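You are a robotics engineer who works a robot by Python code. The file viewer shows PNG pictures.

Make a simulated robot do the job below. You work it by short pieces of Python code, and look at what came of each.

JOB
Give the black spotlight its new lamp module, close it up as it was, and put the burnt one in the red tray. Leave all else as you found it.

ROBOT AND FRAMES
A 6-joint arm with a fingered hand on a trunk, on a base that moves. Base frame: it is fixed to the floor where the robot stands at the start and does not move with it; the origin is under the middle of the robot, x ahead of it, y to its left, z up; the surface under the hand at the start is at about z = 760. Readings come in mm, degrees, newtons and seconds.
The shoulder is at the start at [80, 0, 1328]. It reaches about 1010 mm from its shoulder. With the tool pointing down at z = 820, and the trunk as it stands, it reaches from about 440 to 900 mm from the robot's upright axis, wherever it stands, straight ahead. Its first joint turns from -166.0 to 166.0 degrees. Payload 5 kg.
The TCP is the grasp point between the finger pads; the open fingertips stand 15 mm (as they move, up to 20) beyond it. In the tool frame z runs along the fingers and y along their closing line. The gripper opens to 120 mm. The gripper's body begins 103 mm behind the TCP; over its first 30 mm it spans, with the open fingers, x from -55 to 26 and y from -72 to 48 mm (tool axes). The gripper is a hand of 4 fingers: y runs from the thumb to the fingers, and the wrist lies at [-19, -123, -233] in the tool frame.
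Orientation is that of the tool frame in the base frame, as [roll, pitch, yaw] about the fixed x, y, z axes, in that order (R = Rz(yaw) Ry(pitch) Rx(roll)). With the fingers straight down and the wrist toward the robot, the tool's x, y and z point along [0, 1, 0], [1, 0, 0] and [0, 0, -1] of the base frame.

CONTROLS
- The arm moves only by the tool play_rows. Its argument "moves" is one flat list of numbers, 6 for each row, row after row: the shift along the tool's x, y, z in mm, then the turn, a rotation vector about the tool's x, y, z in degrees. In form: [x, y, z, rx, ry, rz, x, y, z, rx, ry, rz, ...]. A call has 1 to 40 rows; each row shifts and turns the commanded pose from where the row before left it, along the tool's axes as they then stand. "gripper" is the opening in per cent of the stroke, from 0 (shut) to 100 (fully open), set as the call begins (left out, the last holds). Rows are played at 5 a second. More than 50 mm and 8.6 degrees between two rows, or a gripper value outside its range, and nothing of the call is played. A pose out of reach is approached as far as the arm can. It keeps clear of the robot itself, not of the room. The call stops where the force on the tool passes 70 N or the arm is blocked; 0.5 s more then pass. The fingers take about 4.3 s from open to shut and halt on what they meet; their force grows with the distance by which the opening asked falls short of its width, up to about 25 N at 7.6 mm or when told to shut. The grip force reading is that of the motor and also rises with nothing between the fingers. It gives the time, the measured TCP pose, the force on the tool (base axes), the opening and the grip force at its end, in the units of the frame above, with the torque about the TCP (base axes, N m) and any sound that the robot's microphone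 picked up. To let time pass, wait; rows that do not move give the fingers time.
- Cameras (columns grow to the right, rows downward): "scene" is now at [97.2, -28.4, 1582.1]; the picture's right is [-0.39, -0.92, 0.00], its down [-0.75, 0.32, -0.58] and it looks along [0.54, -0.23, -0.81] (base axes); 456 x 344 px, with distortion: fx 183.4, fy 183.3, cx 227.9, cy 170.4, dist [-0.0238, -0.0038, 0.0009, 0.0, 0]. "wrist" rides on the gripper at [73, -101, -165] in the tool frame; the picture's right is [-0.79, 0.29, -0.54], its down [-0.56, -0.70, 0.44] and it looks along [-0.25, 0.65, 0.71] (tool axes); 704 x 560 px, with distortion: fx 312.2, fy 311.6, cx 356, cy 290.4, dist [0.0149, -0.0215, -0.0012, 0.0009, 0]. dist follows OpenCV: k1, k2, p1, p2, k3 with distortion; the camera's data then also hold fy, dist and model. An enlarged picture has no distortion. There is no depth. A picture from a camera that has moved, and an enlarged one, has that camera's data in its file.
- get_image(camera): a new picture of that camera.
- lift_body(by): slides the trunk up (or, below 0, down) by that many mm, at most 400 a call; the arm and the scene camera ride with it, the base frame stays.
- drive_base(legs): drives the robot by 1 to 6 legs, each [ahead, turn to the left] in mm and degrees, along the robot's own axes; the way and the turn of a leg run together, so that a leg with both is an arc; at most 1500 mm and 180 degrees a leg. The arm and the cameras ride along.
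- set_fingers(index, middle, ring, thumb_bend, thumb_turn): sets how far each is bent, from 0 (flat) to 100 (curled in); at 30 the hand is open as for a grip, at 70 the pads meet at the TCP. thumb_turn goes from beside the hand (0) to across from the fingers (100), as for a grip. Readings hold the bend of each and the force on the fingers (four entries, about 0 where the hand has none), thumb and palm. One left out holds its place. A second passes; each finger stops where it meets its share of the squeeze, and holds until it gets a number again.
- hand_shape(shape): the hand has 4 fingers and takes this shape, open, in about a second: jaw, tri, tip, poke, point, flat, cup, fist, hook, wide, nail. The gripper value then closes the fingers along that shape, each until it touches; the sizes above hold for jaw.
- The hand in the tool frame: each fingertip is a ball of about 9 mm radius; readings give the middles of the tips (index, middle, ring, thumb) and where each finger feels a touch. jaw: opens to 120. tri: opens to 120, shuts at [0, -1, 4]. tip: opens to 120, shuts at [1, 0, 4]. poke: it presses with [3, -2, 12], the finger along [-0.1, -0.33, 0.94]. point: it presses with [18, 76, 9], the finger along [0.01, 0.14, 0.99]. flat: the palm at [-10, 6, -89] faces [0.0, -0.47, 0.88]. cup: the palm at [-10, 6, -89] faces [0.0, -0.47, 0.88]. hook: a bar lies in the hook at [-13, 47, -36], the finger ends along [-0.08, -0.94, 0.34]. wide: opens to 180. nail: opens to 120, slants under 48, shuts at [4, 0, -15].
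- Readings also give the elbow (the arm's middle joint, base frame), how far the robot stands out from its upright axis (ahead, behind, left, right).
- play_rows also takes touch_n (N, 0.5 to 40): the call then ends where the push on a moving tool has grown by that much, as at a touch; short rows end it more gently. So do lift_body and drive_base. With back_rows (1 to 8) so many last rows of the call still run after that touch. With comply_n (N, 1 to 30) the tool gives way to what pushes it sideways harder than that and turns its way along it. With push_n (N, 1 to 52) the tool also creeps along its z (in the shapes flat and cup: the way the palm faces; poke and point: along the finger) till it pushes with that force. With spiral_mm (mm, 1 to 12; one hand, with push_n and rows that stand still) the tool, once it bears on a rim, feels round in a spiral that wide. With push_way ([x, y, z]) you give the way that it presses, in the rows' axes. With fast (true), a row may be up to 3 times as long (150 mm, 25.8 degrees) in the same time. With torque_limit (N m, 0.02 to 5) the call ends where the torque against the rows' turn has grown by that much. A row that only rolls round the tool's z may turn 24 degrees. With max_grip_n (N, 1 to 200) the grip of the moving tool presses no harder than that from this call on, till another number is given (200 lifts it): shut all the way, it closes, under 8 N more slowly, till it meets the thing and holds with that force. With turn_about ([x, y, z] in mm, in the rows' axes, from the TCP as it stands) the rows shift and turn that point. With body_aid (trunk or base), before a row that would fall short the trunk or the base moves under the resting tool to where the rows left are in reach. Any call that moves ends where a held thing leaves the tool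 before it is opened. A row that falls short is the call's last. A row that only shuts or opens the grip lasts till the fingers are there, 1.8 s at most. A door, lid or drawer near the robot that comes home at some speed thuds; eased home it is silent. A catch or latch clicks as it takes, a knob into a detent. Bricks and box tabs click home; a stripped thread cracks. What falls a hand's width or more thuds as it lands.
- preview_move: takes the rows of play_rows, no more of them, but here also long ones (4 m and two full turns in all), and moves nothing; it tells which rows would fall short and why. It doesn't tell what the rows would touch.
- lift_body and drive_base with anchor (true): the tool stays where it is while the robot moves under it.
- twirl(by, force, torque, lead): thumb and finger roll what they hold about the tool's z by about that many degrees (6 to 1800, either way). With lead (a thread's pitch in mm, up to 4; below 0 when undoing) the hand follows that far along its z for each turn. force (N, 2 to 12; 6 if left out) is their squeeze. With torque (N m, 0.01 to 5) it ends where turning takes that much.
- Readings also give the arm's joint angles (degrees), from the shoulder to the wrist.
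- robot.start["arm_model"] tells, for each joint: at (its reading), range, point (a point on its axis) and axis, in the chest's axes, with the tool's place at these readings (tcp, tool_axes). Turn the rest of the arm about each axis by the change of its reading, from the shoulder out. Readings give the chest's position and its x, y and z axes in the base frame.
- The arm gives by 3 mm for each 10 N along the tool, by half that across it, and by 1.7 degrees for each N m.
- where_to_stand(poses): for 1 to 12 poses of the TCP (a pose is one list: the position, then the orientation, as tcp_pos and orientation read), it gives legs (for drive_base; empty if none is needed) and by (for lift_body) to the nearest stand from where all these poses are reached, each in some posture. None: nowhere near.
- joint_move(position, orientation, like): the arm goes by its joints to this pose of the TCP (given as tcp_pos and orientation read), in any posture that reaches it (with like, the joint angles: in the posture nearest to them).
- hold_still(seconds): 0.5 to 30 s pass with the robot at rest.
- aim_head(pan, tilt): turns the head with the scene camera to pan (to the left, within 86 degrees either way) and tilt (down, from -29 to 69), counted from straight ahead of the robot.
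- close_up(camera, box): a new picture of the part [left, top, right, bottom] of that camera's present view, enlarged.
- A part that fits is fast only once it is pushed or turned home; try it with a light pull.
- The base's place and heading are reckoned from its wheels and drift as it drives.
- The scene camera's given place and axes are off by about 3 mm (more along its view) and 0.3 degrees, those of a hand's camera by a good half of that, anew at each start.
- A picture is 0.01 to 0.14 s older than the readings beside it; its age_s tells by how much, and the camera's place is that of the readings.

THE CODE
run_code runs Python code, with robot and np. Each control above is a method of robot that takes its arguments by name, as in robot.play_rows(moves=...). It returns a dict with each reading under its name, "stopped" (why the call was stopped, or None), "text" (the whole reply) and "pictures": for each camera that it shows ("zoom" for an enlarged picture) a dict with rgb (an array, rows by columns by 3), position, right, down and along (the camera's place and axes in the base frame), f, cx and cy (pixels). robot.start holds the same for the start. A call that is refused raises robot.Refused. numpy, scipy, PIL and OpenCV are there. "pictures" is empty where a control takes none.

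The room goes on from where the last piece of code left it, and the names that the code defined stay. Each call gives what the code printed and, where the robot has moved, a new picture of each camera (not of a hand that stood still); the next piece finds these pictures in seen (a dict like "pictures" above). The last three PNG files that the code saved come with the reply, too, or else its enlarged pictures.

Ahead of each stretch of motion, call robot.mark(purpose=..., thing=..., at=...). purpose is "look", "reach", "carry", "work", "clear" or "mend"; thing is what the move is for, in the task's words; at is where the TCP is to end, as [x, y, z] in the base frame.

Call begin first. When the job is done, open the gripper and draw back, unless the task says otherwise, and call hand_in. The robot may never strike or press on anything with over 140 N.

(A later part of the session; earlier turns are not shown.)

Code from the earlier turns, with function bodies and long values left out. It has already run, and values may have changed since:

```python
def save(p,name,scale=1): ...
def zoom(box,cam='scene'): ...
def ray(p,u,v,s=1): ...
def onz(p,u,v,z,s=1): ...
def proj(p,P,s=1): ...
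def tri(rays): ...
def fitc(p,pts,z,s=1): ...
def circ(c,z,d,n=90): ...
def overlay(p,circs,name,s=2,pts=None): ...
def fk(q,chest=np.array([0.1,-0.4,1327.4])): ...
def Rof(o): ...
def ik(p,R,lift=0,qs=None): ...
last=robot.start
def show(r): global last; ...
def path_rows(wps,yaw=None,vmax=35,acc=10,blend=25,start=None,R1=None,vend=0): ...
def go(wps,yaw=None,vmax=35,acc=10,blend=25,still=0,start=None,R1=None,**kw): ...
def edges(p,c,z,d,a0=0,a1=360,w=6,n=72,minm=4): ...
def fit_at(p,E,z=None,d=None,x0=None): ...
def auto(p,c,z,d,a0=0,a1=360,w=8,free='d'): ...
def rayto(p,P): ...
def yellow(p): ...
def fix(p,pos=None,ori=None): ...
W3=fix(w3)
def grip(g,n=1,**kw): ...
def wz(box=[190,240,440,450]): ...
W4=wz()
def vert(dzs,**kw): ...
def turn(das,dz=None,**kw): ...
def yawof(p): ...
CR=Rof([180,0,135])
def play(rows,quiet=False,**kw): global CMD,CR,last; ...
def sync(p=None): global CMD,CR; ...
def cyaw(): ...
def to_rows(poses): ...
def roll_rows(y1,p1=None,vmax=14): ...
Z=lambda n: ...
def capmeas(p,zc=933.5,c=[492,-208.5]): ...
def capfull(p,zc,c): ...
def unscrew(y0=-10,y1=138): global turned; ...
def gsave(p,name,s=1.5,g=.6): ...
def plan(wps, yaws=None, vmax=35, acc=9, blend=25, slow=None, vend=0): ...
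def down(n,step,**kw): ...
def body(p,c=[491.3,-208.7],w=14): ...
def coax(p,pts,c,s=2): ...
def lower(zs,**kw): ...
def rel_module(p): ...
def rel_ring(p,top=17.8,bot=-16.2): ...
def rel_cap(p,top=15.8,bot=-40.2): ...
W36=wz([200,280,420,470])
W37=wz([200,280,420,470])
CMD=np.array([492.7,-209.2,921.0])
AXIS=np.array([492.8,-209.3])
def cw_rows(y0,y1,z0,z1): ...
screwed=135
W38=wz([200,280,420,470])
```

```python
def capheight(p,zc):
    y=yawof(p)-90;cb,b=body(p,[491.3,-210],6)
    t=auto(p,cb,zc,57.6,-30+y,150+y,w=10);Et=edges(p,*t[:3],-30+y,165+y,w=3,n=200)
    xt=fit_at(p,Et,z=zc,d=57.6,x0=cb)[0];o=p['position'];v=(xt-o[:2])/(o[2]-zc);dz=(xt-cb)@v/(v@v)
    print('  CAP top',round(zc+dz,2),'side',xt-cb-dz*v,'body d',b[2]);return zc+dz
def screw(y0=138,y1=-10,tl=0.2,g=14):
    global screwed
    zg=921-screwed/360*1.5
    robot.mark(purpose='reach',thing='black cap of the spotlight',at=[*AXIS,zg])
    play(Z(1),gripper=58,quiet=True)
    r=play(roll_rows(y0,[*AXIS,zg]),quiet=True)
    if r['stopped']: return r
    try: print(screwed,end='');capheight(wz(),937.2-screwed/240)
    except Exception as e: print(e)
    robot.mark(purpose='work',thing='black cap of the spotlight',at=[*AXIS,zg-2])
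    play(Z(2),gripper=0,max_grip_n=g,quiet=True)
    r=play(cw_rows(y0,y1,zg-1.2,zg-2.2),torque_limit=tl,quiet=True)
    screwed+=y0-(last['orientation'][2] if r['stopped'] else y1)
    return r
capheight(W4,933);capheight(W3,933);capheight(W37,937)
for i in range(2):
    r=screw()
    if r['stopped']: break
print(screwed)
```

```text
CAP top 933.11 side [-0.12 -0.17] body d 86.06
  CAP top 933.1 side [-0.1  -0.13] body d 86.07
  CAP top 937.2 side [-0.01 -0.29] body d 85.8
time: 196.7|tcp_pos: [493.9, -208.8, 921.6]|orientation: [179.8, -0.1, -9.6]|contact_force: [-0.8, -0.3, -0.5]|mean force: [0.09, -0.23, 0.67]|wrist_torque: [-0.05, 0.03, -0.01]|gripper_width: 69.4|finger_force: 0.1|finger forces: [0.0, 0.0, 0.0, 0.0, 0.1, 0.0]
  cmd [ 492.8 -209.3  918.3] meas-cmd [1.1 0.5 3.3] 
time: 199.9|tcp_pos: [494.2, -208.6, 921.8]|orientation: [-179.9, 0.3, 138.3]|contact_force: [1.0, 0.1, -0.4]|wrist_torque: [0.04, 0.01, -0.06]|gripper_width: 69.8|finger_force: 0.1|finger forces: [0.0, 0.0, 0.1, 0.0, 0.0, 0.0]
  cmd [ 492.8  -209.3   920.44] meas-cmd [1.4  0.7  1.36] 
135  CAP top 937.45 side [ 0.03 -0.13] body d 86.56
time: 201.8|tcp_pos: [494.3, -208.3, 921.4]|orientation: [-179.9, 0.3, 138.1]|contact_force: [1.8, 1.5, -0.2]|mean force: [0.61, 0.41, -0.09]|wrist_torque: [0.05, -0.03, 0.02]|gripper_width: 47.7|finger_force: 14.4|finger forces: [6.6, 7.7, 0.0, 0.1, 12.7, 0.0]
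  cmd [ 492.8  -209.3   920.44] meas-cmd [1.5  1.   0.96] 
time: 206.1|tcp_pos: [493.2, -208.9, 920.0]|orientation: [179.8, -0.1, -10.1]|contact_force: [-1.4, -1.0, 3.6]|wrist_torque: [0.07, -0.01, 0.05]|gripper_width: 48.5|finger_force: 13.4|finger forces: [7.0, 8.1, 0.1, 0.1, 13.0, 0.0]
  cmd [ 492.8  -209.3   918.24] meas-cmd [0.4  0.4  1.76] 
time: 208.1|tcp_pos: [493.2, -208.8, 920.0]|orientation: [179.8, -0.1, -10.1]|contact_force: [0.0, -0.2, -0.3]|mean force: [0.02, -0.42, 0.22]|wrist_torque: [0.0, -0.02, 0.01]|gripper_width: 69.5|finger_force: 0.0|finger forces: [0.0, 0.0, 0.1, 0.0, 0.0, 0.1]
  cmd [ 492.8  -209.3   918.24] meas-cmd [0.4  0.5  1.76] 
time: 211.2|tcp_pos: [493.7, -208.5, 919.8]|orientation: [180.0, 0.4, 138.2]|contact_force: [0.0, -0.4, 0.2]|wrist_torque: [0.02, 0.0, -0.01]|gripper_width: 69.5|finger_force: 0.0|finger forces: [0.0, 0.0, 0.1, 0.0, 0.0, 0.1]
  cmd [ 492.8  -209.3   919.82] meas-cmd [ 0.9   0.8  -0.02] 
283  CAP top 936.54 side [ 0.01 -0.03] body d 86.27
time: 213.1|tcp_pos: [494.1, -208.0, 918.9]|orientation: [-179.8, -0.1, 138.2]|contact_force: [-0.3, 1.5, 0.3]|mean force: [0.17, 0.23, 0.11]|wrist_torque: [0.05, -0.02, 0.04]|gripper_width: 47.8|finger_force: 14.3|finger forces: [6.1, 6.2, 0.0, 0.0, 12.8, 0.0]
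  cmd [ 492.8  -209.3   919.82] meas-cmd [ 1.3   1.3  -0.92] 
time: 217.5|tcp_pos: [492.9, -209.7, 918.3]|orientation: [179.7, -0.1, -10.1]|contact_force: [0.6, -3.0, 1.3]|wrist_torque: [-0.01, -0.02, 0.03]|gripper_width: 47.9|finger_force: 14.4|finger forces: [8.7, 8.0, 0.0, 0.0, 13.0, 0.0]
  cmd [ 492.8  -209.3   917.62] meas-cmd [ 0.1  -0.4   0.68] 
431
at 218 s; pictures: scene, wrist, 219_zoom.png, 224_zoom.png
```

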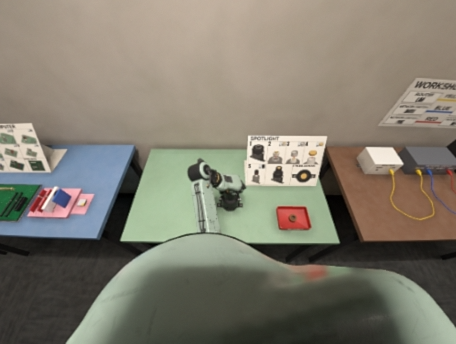

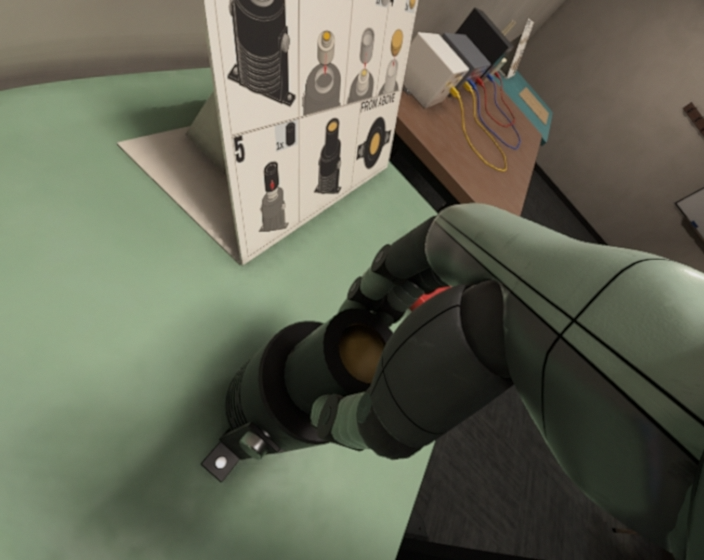

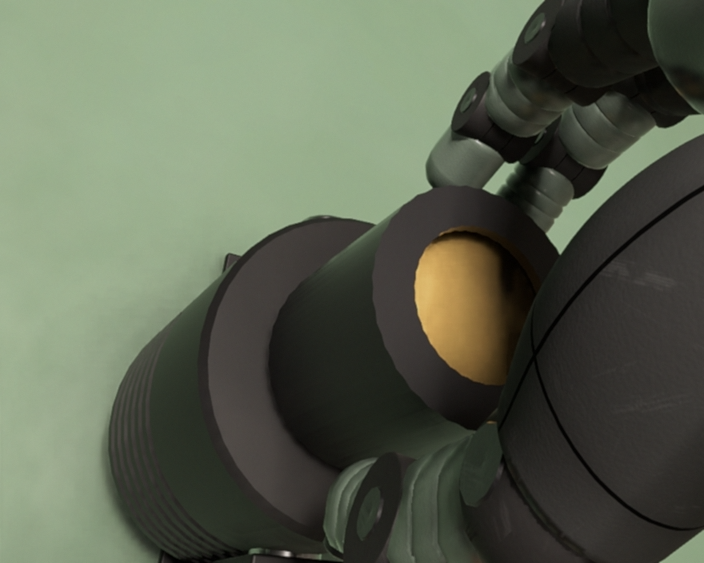

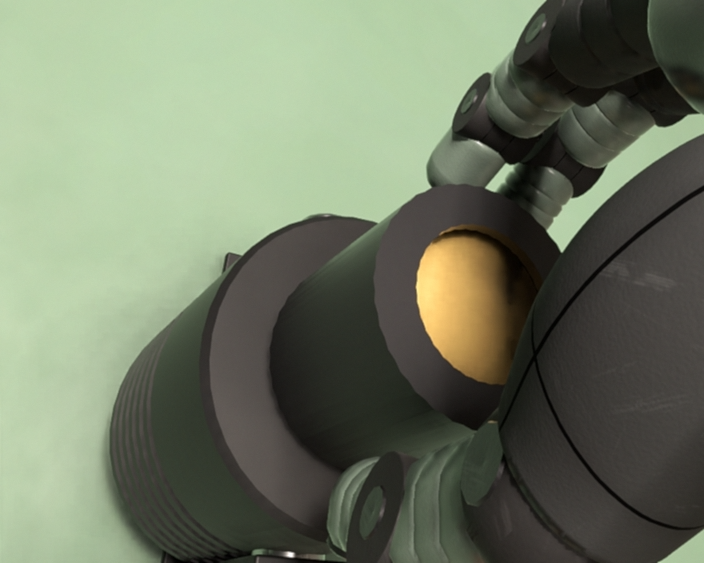

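```python
for i in range(3):
    r=screw()
    if r['stopped']: break
print(screwed);gsave(wz(),'a.png',1,.55)
```

```text
time: 219.1|tcp_pos: [492.5, -207.9, 916.8]|orientation: [179.7, 0.2, -9.9]|contact_force: [-0.2, 0.1, -0.3]|mean force: [0.38, -0.98, 1.15]|wrist_torque: [-0.01, 0.02, 0.01]|gripper_width: 70.6|finger_force: 0.2|finger forces: [0.1, 0.1, 0.0, 0.0, 0.0, 0.0]
  cmd [ 492.8  -209.3   917.62] meas-cmd [-0.3   1.4  -0.82] 
time: 222.3|tcp_pos: [492.7, -208.8, 918.7]|orientation: [-179.9, 0.2, 138.4]|contact_force: [0.7, 0.0, -0.4]|wrist_torque: [-0.01, 0.03, 0.02]|gripper_width: 70.5|finger_force: 0.0|finger forces: [0.0, 0.0, 0.0, 0.1, 0.1, 0.0]
  cmd [ 492.8 -209.3  919.2] meas-cmd [-0.1  0.5 -0.5] 
431  CAP top 936.07 side [-0.03  0.12] body d 86.37
time: 224.2|tcp_pos: [492.6, -208.8, 918.4]|orientation: [-179.8, 0.2, 138.3]|contact_force: [0.2, 0.6, 0.1]|mean force: [0.39, 0.37, 0.18]|wrist_torque: [-0.03, 0.03, -0.01]|gripper_width: 49.2|finger_force: 13.9|finger forces: [6.1, 6.3, 0.1, 0.0, 12.5, 0.0]
  cmd [ 492.8 -209.3  919.2] meas-cmd [-0.2  0.5 -0.8] 
time: 228.6|tcp_pos: [494.0, -209.5, 916.1]|orientation: [179.9, -0.4, -9.8]|contact_force: [0.7, 0.2, 3.4]|wrist_torque: [0.01, 0.0, 0.03]|gripper_width: 48.9|finger_force: 13.7|finger forces: [6.9, 6.5, 0.0, 0.0, 13.9, 0.0]
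  cmd [ 492.8 -209.3  917. ] meas-cmd [ 1.2 -0.2 -0.9] 
time: 230.0|tcp_pos: [493.6, -207.7, 915.2]|orientation: [179.9, -0.2, -9.6]|contact_force: [0.4, -0.3, 0.0]|mean force: [0.32, -0.09, 1.31]|wrist_torque: [0.0, 0.02, -0.02]|gripper_width: 69.6|finger_force: 0.0|finger forces: [0.0, 0.0, 0.0, 0.0, 0.1, 0.1]
  cmd [ 492.8 -209.3  917. ] meas-cmd [ 0.8  1.6 -1.8] 
time: 233.3|tcp_pos: [494.0, -208.4, 917.5]|orientation: [179.9, 0.1, 138.3]|contact_force: [0.4, -0.4, -0.2]|wrist_torque: [0.0, 0.04, 0.05]|gripper_width: 70.1|finger_force: 0.1|finger forces: [0.0, 0.0, 0.1, 0.0, 0.1, 0.1]
  cmd [ 492.8  -209.3   918.59] meas-cmd [ 1.2   0.9  -1.09] 
579  CAP top 935.38 side [ 0.02 -0.08] body d 86.33
time: 235.2|tcp_pos: [494.2, -208.0, 917.8]|orientation: [179.9, 0.0, 138.2]|contact_force: [0.6, 1.0, 0.1]|mean force: [0.32, 0.21, 0.0]|wrist_torque: [0.0, 0.0, 0.01]|gripper_width: 48.0|finger_force: 13.9|finger forces: [7.1, 6.4, 0.0, 0.0, 13.3, 0.0]
  cmd [ 492.8  -209.3   918.59] meas-cmd [ 1.4   1.3  -0.79] 
time: 239.5|tcp_pos: [492.7, -210.0, 916.8]|orientation: [179.7, -0.3, -10.0]|contact_force: [-0.4, -1.0, 4.4]|wrist_torque: [0.02, -0.01, 0.06]|gripper_width: 48.0|finger_force: 13.4|finger forces: [7.5, 7.7, 0.0, 0.0, 13.6, 0.0]
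  cmd [ 492.8  -209.3   916.39] meas-cmd [-0.1  -0.7   0.41] 
time: 241.4|tcp_pos: [492.6, -210.0, 916.7]|orientation: [179.7, -0.3, -10.1]|contact_force: [-0.4, -0.1, 0.7]|mean force: [-0.03, -0.44, 0.59]|wrist_torque: [0.02, 0.01, 0.03]|gripper_width: 70.0|finger_force: 0.0|finger forces: [0.1, 0.0, 0.0, 0.0, 0.1, 0.1]
  cmd [ 492.8  -209.3   916.39] meas-cmd [-0.2  -0.7   0.31] 
time: 244.6|tcp_pos: [493.6, -208.4, 915.9]|orientation: [-179.9, 0.2, 138.3]|contact_force: [-0.2, -0.3, -0.4]|wrist_torque: [0.0, 0.01, 0.04]|gripper_width: 70.3|finger_force: 0.0|finger forces: [0.1, 0.0, 0.0, 0.0, 0.0, 0.0]
  cmd [ 492.8  -209.3   917.97] meas-cmd [ 0.8   0.9  -2.07] 
727  CAP top 934.55 side [-0.    0.01] body d 86.15
time: 246.5|tcp_pos: [493.8, -208.1, 915.7]|orientation: [-179.9, 0.2, 138.3]|contact_force: [1.5, 0.6, 0.3]|mean force: [0.45, 0.32, 0.09]|wrist_torque: [0.01, -0.02, -0.02]|gripper_width: 48.6|finger_force: 14.0|finger forces: [6.6, 6.5, 0.2, 0.1, 12.4, 0.1]
  cmd [ 492.8  -209.3   917.97] meas-cmd [ 1.    1.2  -2.27] 
time: 250.9|tcp_pos: [495.2, -208.8, 915.0]|orientation: [179.6, -0.3, -10.1]|contact_force: [0.6, -1.9, 3.3]|wrist_torque: [0.03, -0.02, 0.06]|gripper_width: 47.3|finger_force: 13.6|finger forces: [7.6, 7.5, 0.0, 0.0, 13.2, 0.0]
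  cmd [ 492.8  -209.3   915.77] meas-cmd [ 2.4   0.5  -0.77] 
875
at 251 s; pictures: scene, wrist, a.png
```

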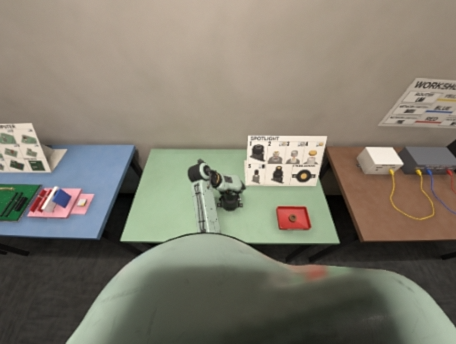

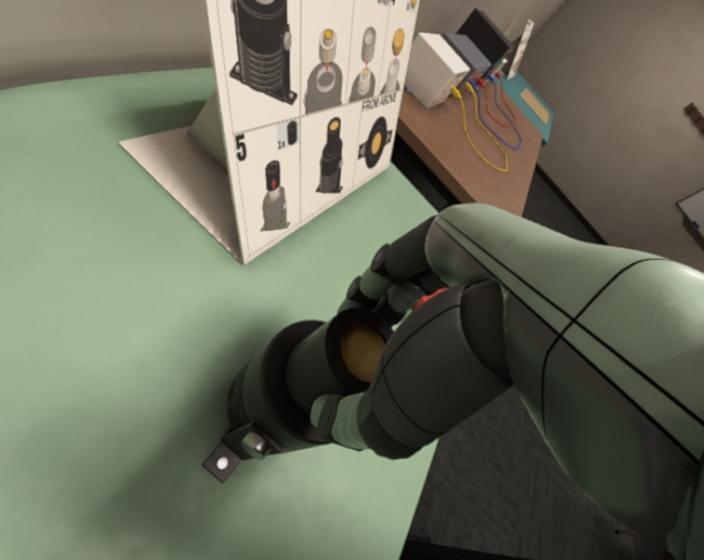

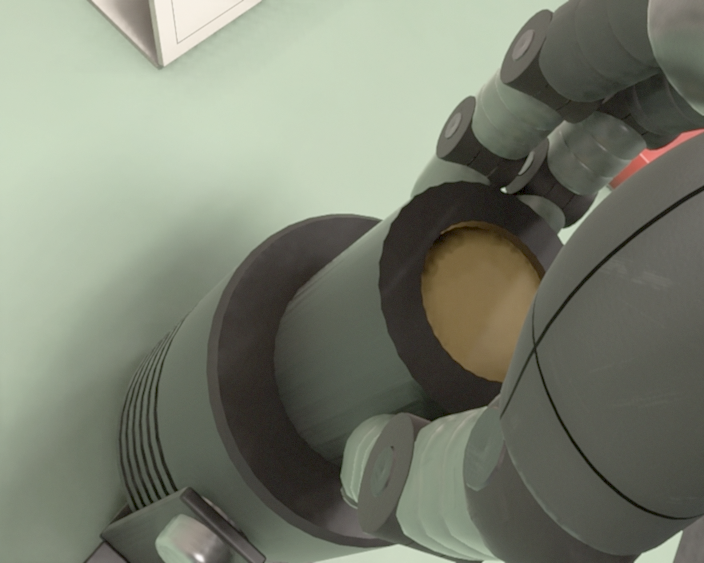

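```python
r=screw()
print(screwed);gsave(wz(),'a.png',1,.55)
```

```text
time: 252.3|tcp_pos: [494.8, -209.1, 913.0]|orientation: [179.8, 0.0, -9.8]|contact_force: [0.1, 0.5, 0.2]|mean force: [0.34, -0.85, 1.46]|wrist_torque: [0.0, -0.02, -0.03]|gripper_width: 70.6|finger_force: 0.0|finger forces: [0.0, 0.0, 0.0, 0.0, 0.0, 0.0]
  cmd [ 492.8  -209.3   915.77] meas-cmd [ 2.    0.2  -2.77] 
time: 255.5|tcp_pos: [493.3, -207.5, 915.0]|orientation: [-180.0, 0.3, 138.4]|contact_force: [0.1, 0.1, -0.7]|wrist_torque: [-0.01, 0.0, 0.01]|gripper_width: 70.7|finger_force: 0.0|finger forces: [0.1, 0.1, 0.0, 0.1, 0.0, 0.0]
  cmd [ 492.8  -209.3   917.35] meas-cmd [ 0.5   1.8  -2.35] 
875  CAP top 934.22 side [-0.01  0.04] body d 86.3
time: 257.4|tcp_pos: [493.8, -207.3, 914.6]|orientation: [179.9, 0.2, 138.4]|contact_force: [1.5, 1.0, 0.4]|mean force: [0.56, 0.31, 0.22]|wrist_torque: [0.05, -0.05, 0.02]|gripper_width: 47.2|finger_force: 14.2|finger forces: [6.5, 7.8, 0.0, 0.0, 12.9, 0.0]
  cmd [ 492.8  -209.3   917.35] meas-cmd [ 1.    2.   -2.75] 
time: 261.8|tcp_pos: [493.8, -208.7, 914.2]|orientation: [179.4, -0.1, -9.8]|contact_force: [1.3, -1.2, 2.6]|wrist_torque: [0.05, -0.02, 0.02]|gripper_width: 47.0|finger_force: 14.0|finger forces: [7.3, 7.2, 0.0, 0.0, 13.5, 0.0]
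  cmd [ 492.8  -209.3   915.15] meas-cmd [ 1.    0.6  -0.95] 
1023
at 262 s; pictures: scene, wrist, a.png
```

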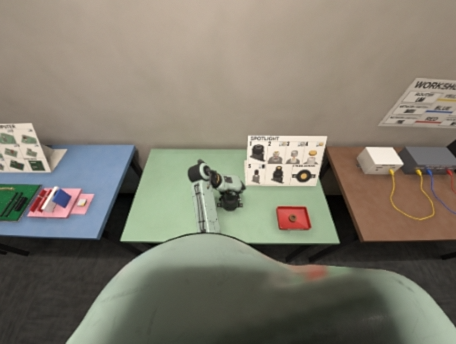

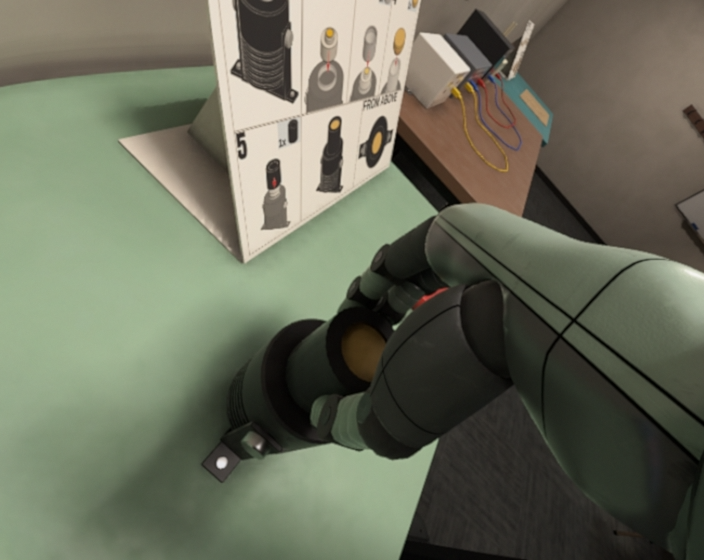

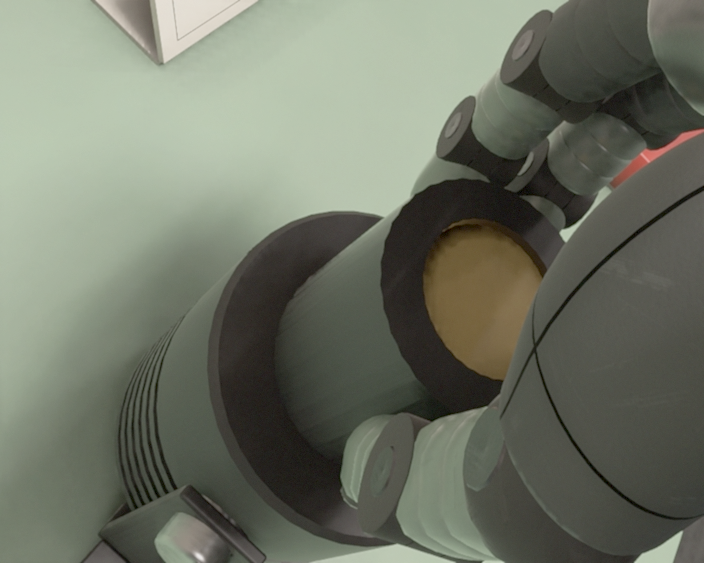

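```python
zg=917.5
robot.mark(purpose='reach',thing='black cap of the spotlight',at=[*AXIS,zg])
play(Z(1),gripper=58,quiet=True)
r=play(roll_rows(135,[*AXIS,zg]),quiet=True)
try: capheight(wz(),933.5)
except Exception as e: print(e)
robot.mark(purpose='work',thing='black cap of the spotlight',at=[*AXIS,zg-1])
play(Z(2),gripper=0,max_grip_n=22,quiet=True)
ys=np.r_[132,np.arange(127,-9,-5)]
r=play(to_rows([([*AXIS,zg-.5-(135-y)/240],y) for y in ys]),torque_limit=0.25)
print(screwed+135-last['orientation'][2])
Wf=wz();gsave(Wf,'a.png',1.5,.6)
try: capheight(Wf,933.2)
except Exception as e: print(e)
```

```text
time: 263.5|tcp_pos: [494.1, -207.5, 910.7]|orientation: [179.7, 0.3, -9.7]|contact_force: [-0.5, -0.1, 0.5]|mean force: [0.24, -0.75, 1.14]|wrist_torque: [0.02, 0.02, -0.01]|gripper_width: 69.9|finger_force: 0.0|finger forces: [0.0, 0.0, 0.0, 0.0, 0.0, 0.0]
  cmd [ 492.8  -209.3   915.15] meas-cmd [ 1.3   1.8  -4.45] 
time: 266.5|tcp_pos: [494.1, -207.5, 914.7]|orientation: [179.8, 0.1, 135.3]|contact_force: [-0.4, 0.2, 0.0]|wrist_torque: [-0.01, 0.03, 0.0]|gripper_width: 69.2|finger_force: 0.1|finger forces: [0.1, 0.0, 0.0, 0.0, 0.0, 0.0]
  cmd [ 492.8 -209.3  917.5] meas-cmd [ 1.3  1.8 -2.8] 
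  CAP top 933.4 side [ 0.03 -0.2 ] body d 86.06
time: 268.4|tcp_pos: [493.9, -207.9, 914.3]|orientation: [180.0, -0.1, 135.1]|contact_force: [-0.1, 0.1, 0.8]|mean force: [0.1, -0.03, -0.13]|wrist_torque: [-0.08, 0.02, -0.06]|gripper_width: 47.5|finger_force: 21.8|finger forces: [10.5, 9.7, 0.0, 0.1, 20.0, 0.0]
  cmd [ 492.8 -209.3  917.5] meas-cmd [ 1.1  1.4 -3.2] 
time: 271.5
tcp_pos: [494.0, -209.4, 913.8]
orientation: [-180.0, 0.0, 85.7]
contact_force: [0.1, -1.0, -0.5]
wrist_torque: [0.0, -0.03, 0.18]
gripper_width: 46.6
finger_force: 21.7
shape: tri
bend: [55.0, 55.0, 100.0, 55.0, 100.0]
finger forces: [11.3, 9.2, 0.0, 0.0, 21.3, 0.0]
fingertips: [[12.1, 31.5, 5.1], [-10.8, 31.8, 4.3], [-33.0, -4.9, -78.7], [0.5, -35.1, 2.9]]
touch: [[11.1, 26.6, 5.4], [-8.8, 26.9, 3.9], -, [1.0, -28.9, 2.5]]
joint angles: [37.0, -0.1, 0.0, 114.8, 19.1, -82.7, -29.7]
elbow: [109.7, -23.9, 1039.5]
joints allow a turn about the tool's z of: [110.0, -70.0]
trunk travel left (down, up): [-727.0, 113.0]
robot x, y, heading: [1.6, -2.1, 0.1]
stands out: [569.0, 296.0, 338.0, 338.0]
chest position: [0.6, 0.2, 1447.3]
chest axes: [[1.0, -0.0001, 0.0], [0.0001, 1.0, 0.0004], [0.0, -0.0004, 1.0]]
head pan, tilt: [-22.9, 54.3]
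stopped in row 11: the torque grew by the amount asked; the commanded pose is now the measured one
  cmd [ 492.8 -209.3  916.4] meas-cmd [ 1.2 -0.1 -2.6] STOPPED
1072.3
  CAP top 933.18 side [-0.16 -0.19] body d 86.18
at 271 s; pictures: scene, wrist, a.png
```

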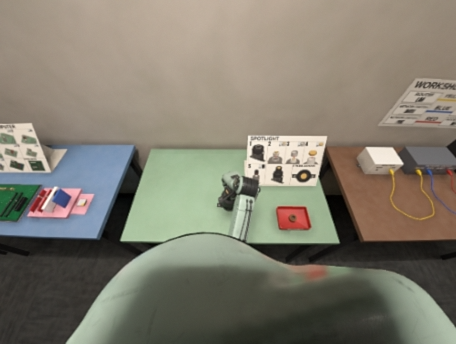

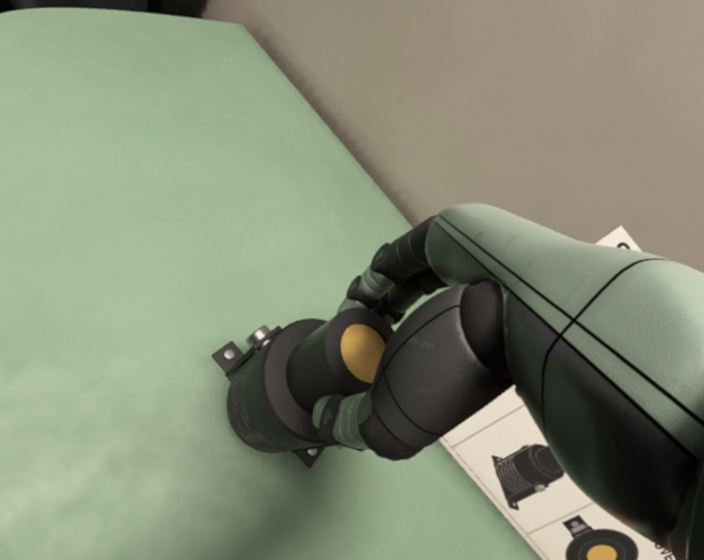

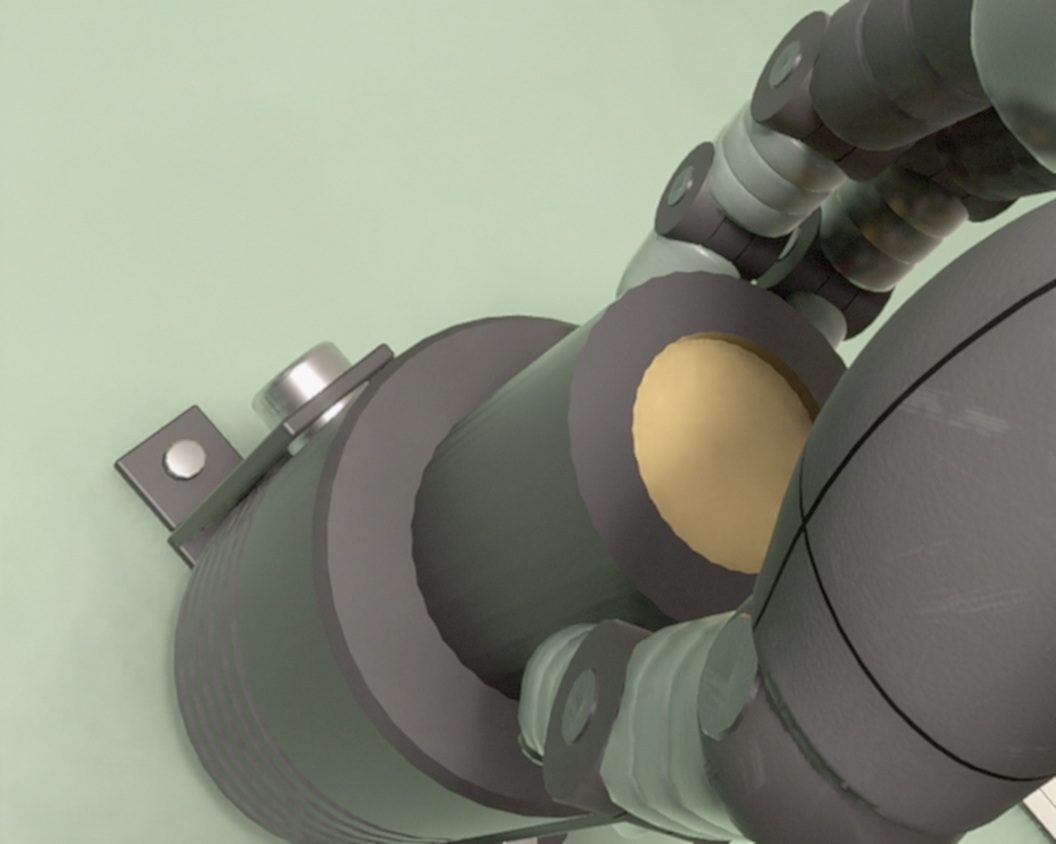

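```python
sync()
r=play([[0,0,0,0,0,2.]]*11,torque_limit=0.2)
Wf=wz();gsave(Wf,'a.png',1.5,.6)
try: capheight(Wf,933.2)
except Exception as e: print(e)
```

```text
time: 273.4
tcp_pos: [494.2, -209.2, 913.7]
orientation: [-179.9, -0.2, 78.5]
contact_force: [-0.1, -0.5, -0.3]
wrist_torque: [0.0, -0.03, 0.38]
gripper_width: 46.6
finger_force: 22.3
shape: tri
bend: [55.0, 55.0, 100.0, 57.0, 100.0]
finger forces: [11.8, 9.1, 0.0, 0.1, 22.3, 0.0]
fingertips: [[10.7, 32.1, 5.0], [-10.8, 31.8, 4.3], [-33.0, -4.9, -78.7], [-0.2, -36.4, 3.2]]
touch: [[10.2, 25.9, 5.1], [-9.2, 26.4, 3.7], -, [1.6, -28.6, 3.6]]
joint angles: [35.1, -1.3, 0.0, 116.1, 14.3, -80.5, -21.6]
elbow: [103.1, -16.1, 1037.3]
joints allow a turn about the tool's z of: [100.0, -70.0]
trunk travel left (down, up): [-727.0, 113.0]
robot x, y, heading: [1.6, -2.1, 0.1]
stands out: [568.0, 296.0, 338.0, 338.0]
chest position: [0.6, 0.5, 1447.3]
chest axes: [[1.0, 0.0, 0.0], [0.0, 1.0, 0.0002], [0.0, -0.0002, 1.0]]
head pan, tilt: [-22.9, 54.3]
stopped in row 5: the torque grew by the amount asked; the commanded pose is now the measured one
  cmd [ 494.  -209.4  913.8] meas-cmd [ 0.2  0.2 -0.1] STOPPED
  CAP top 933.19 side [-0.18 -0.16] body d 86.13
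at 273 s; pictures: scene, wrist, a.png
```

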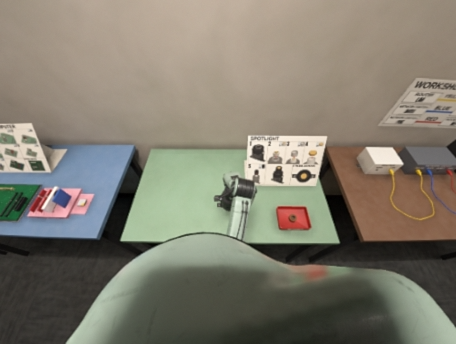

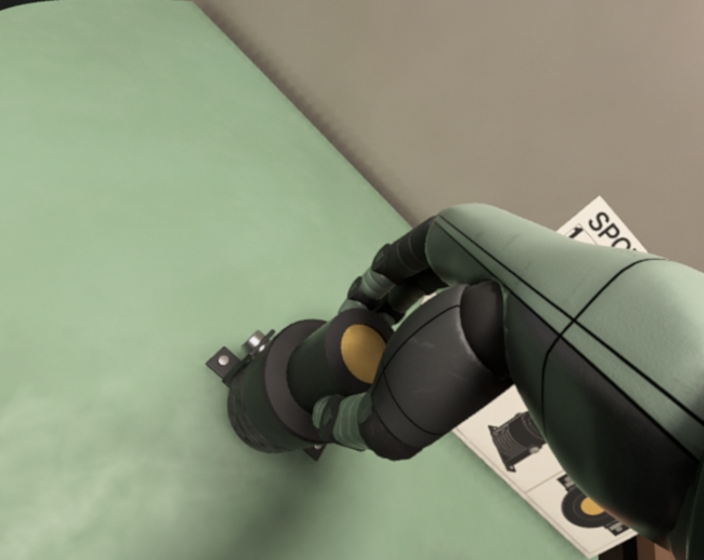

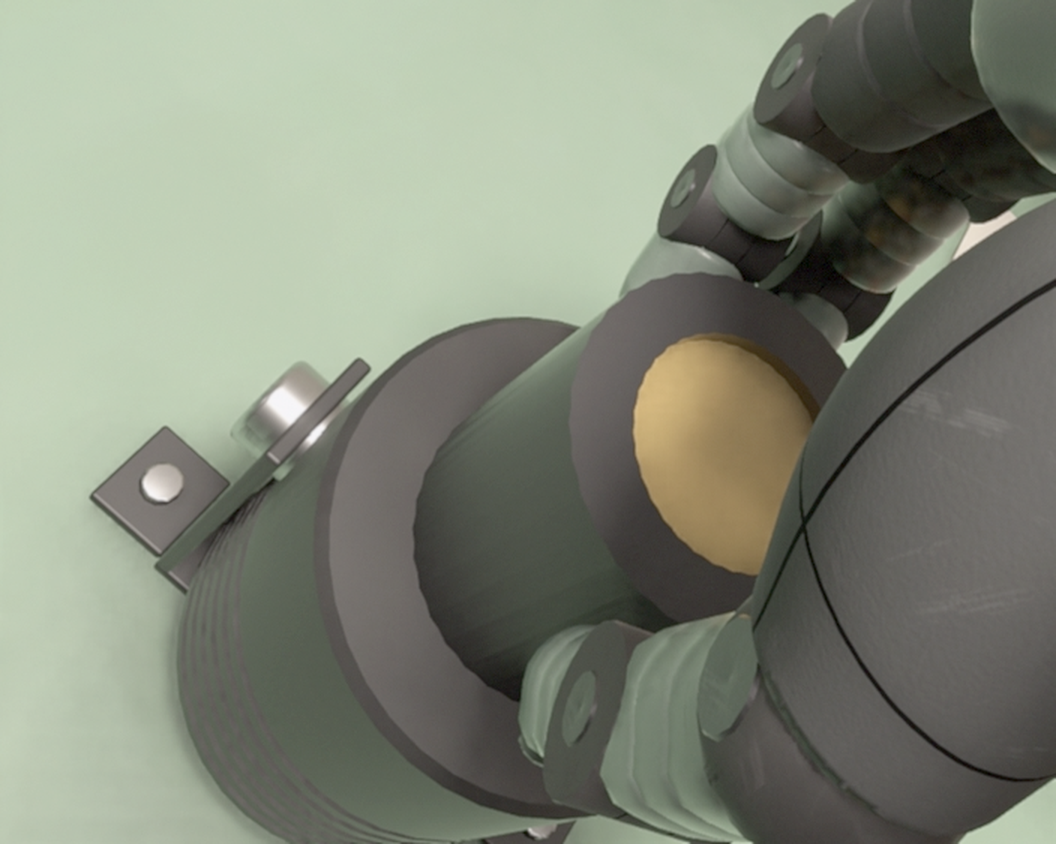

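```python
sync()
robot.mark(purpose='work',thing='black cap of the spotlight',at=list(map(float,CMD+[0,0,3])))
r=play([[0,0,-1.5,0,0,0]]*2+[[0]*6]*2,quiet=True)
h=capheight(wz(),933.2)
if r['contact_force'][2]<-3 and h<933.7:
    robot.mark(purpose='clear',thing='black spotlight',at=[545,-20,1000])
    play(Z(3),gripper=100,quiet=True)
    if last['gripper_width']>66:
        r=play(plan([[*CMD[:2],1000],[545,-20,1000]],[80,88],blend=[(45,60)],vmax=35,acc=8))
        Sf=zoom([212,178,248,212]);save(Sf,'a.png',2.5)
        save(zoom([110,125,350,255]),'b.png',2.5)
```

```text
time: 274.3|tcp_pos: [494.1, -209.3, 914.1]|orientation: [-179.8, -0.2, 78.6]|contact_force: [-0.2, -1.4, -8.1]|mean force: [-0.32, -0.58, -6.43]|wrist_torque: [-0.03, -0.01, 0.41]|gripper_width: 46.3|finger_force: 21.2|finger forces: [11.1, 8.8, 0.1, 0.0, 21.8, 0.0]
  cmd [ 494.2  -209.21  916.7 ] meas-cmd [-0.1  -0.09 -2.6 ] 
  CAP top 933.2 side [-0.16 -0.15] body d 86.15
time: 277.3|tcp_pos: [493.6, -209.2, 914.1]|orientation: [-179.8, -0.2, 78.6]|contact_force: [0.3, -0.8, 0.0]|mean force: [-0.14, -0.12, -0.32]|wrist_torque: [-0.02, 0.01, 0.02]|gripper_width: 116.6|finger_force: 0.0|finger forces: [0.0, 0.0, 0.0, 0.0, 0.0, 0.0]
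  cmd [ 494.2  -209.21  916.7 ] meas-cmd [-0.6   0.01 -2.6 ] 
time: 280.0
tcp_pos: [546.5, -19.0, 999.9]
orientation: [180.0, -0.1, 87.2]
contact_force: [-0.9, 0.6, 0.6]
wrist_torque: [0.02, 0.0, -0.03]
gripper_width: 116.6
finger_force: 0.0
bend: [30.0, 30.0, 95.0, 19.0, 97.0]
finger forces: [0.0, 0.0, 0.1, 0.0, 0.0, 0.0]
fingertips: [[10.8, 68.8, 3.3], [-11.1, 68.4, 4.6], [-32.5, -8.7, -65.3], [0.0, -70.2, 2.5]]
joint angles: [5.5, 2.9, 0.0, 127.2, 1.6, -93.0, -2.1]
joints allow a turn about the tool's z of: [60.0, -70.0]
  cmd [ 545.  -20. 1000.] meas-cmd [ 1.5  1.  -0.1]
at 280 s; pictures: scene, wrist, a.png, b.png
```

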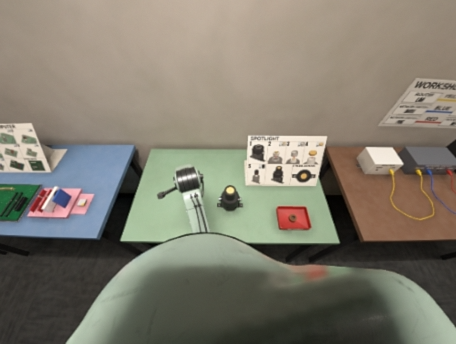

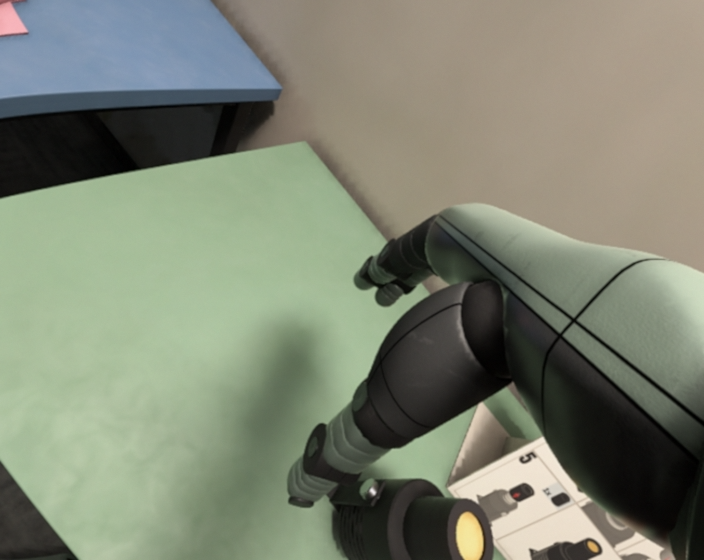

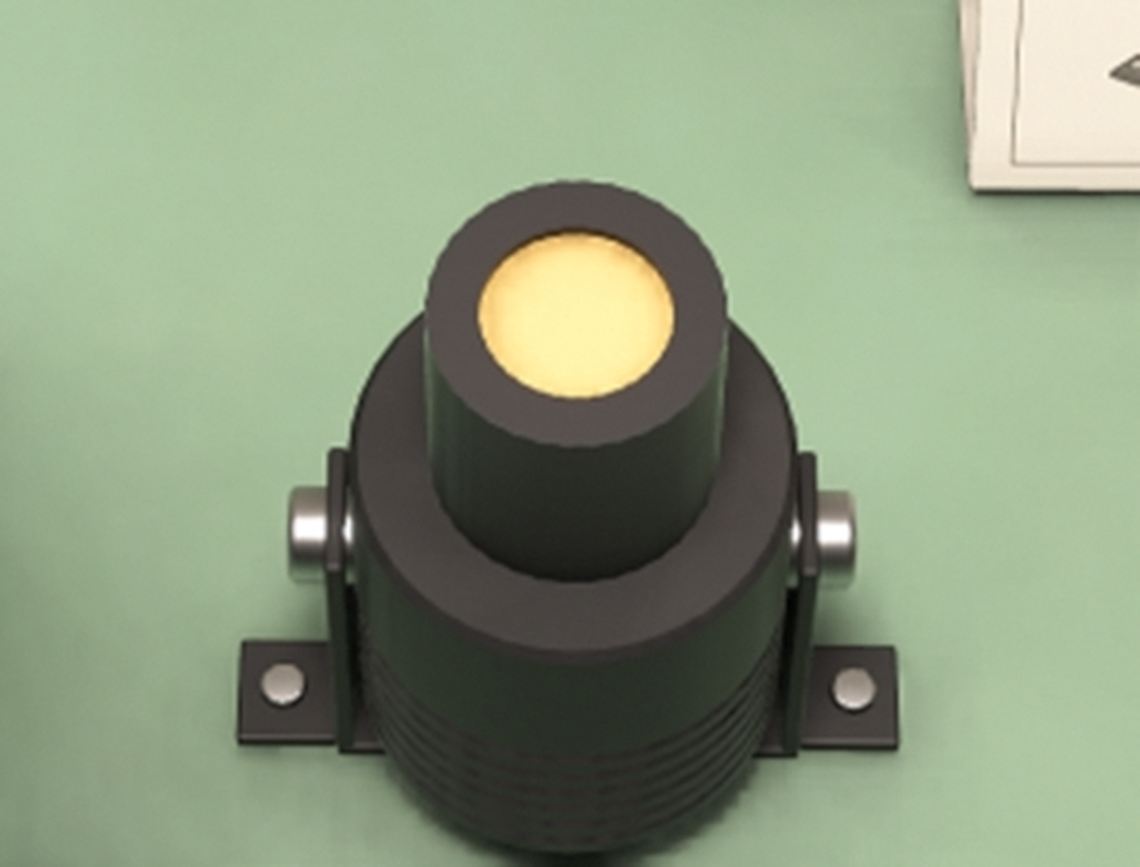

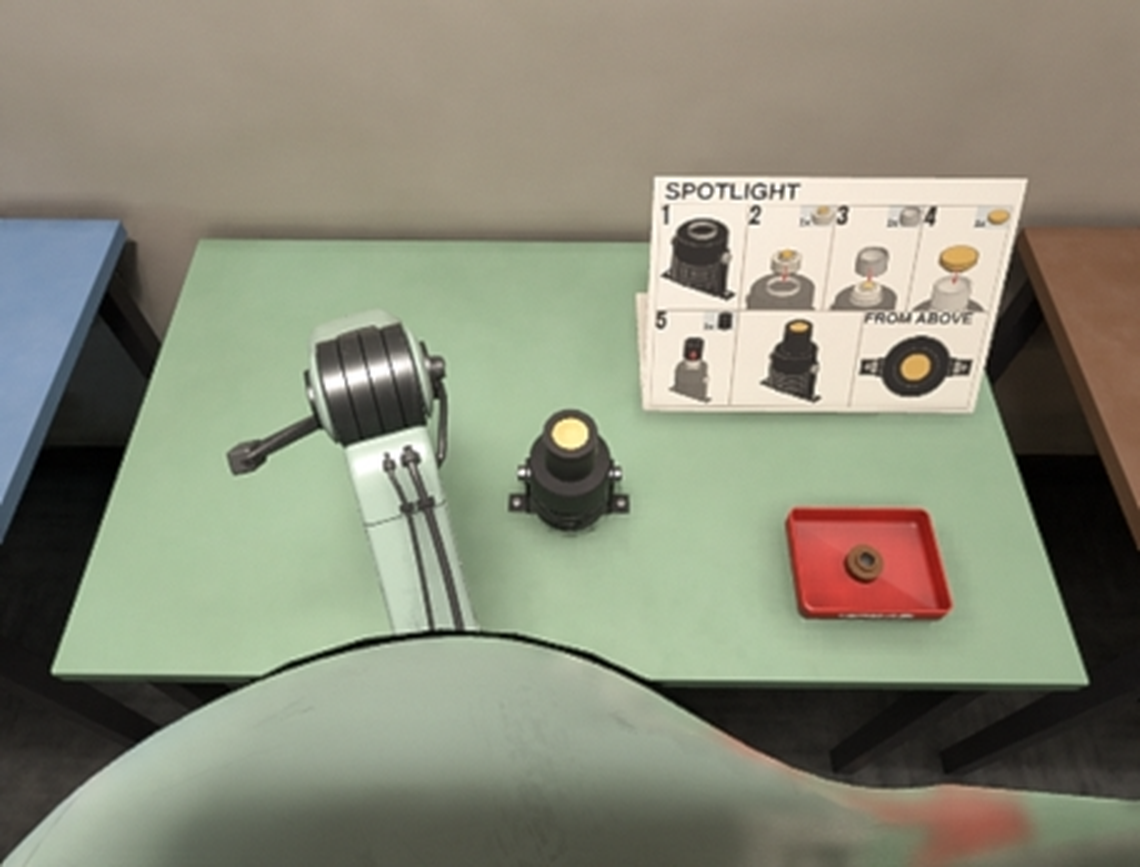

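Request:
hand_in()

```text
Handed in.
```

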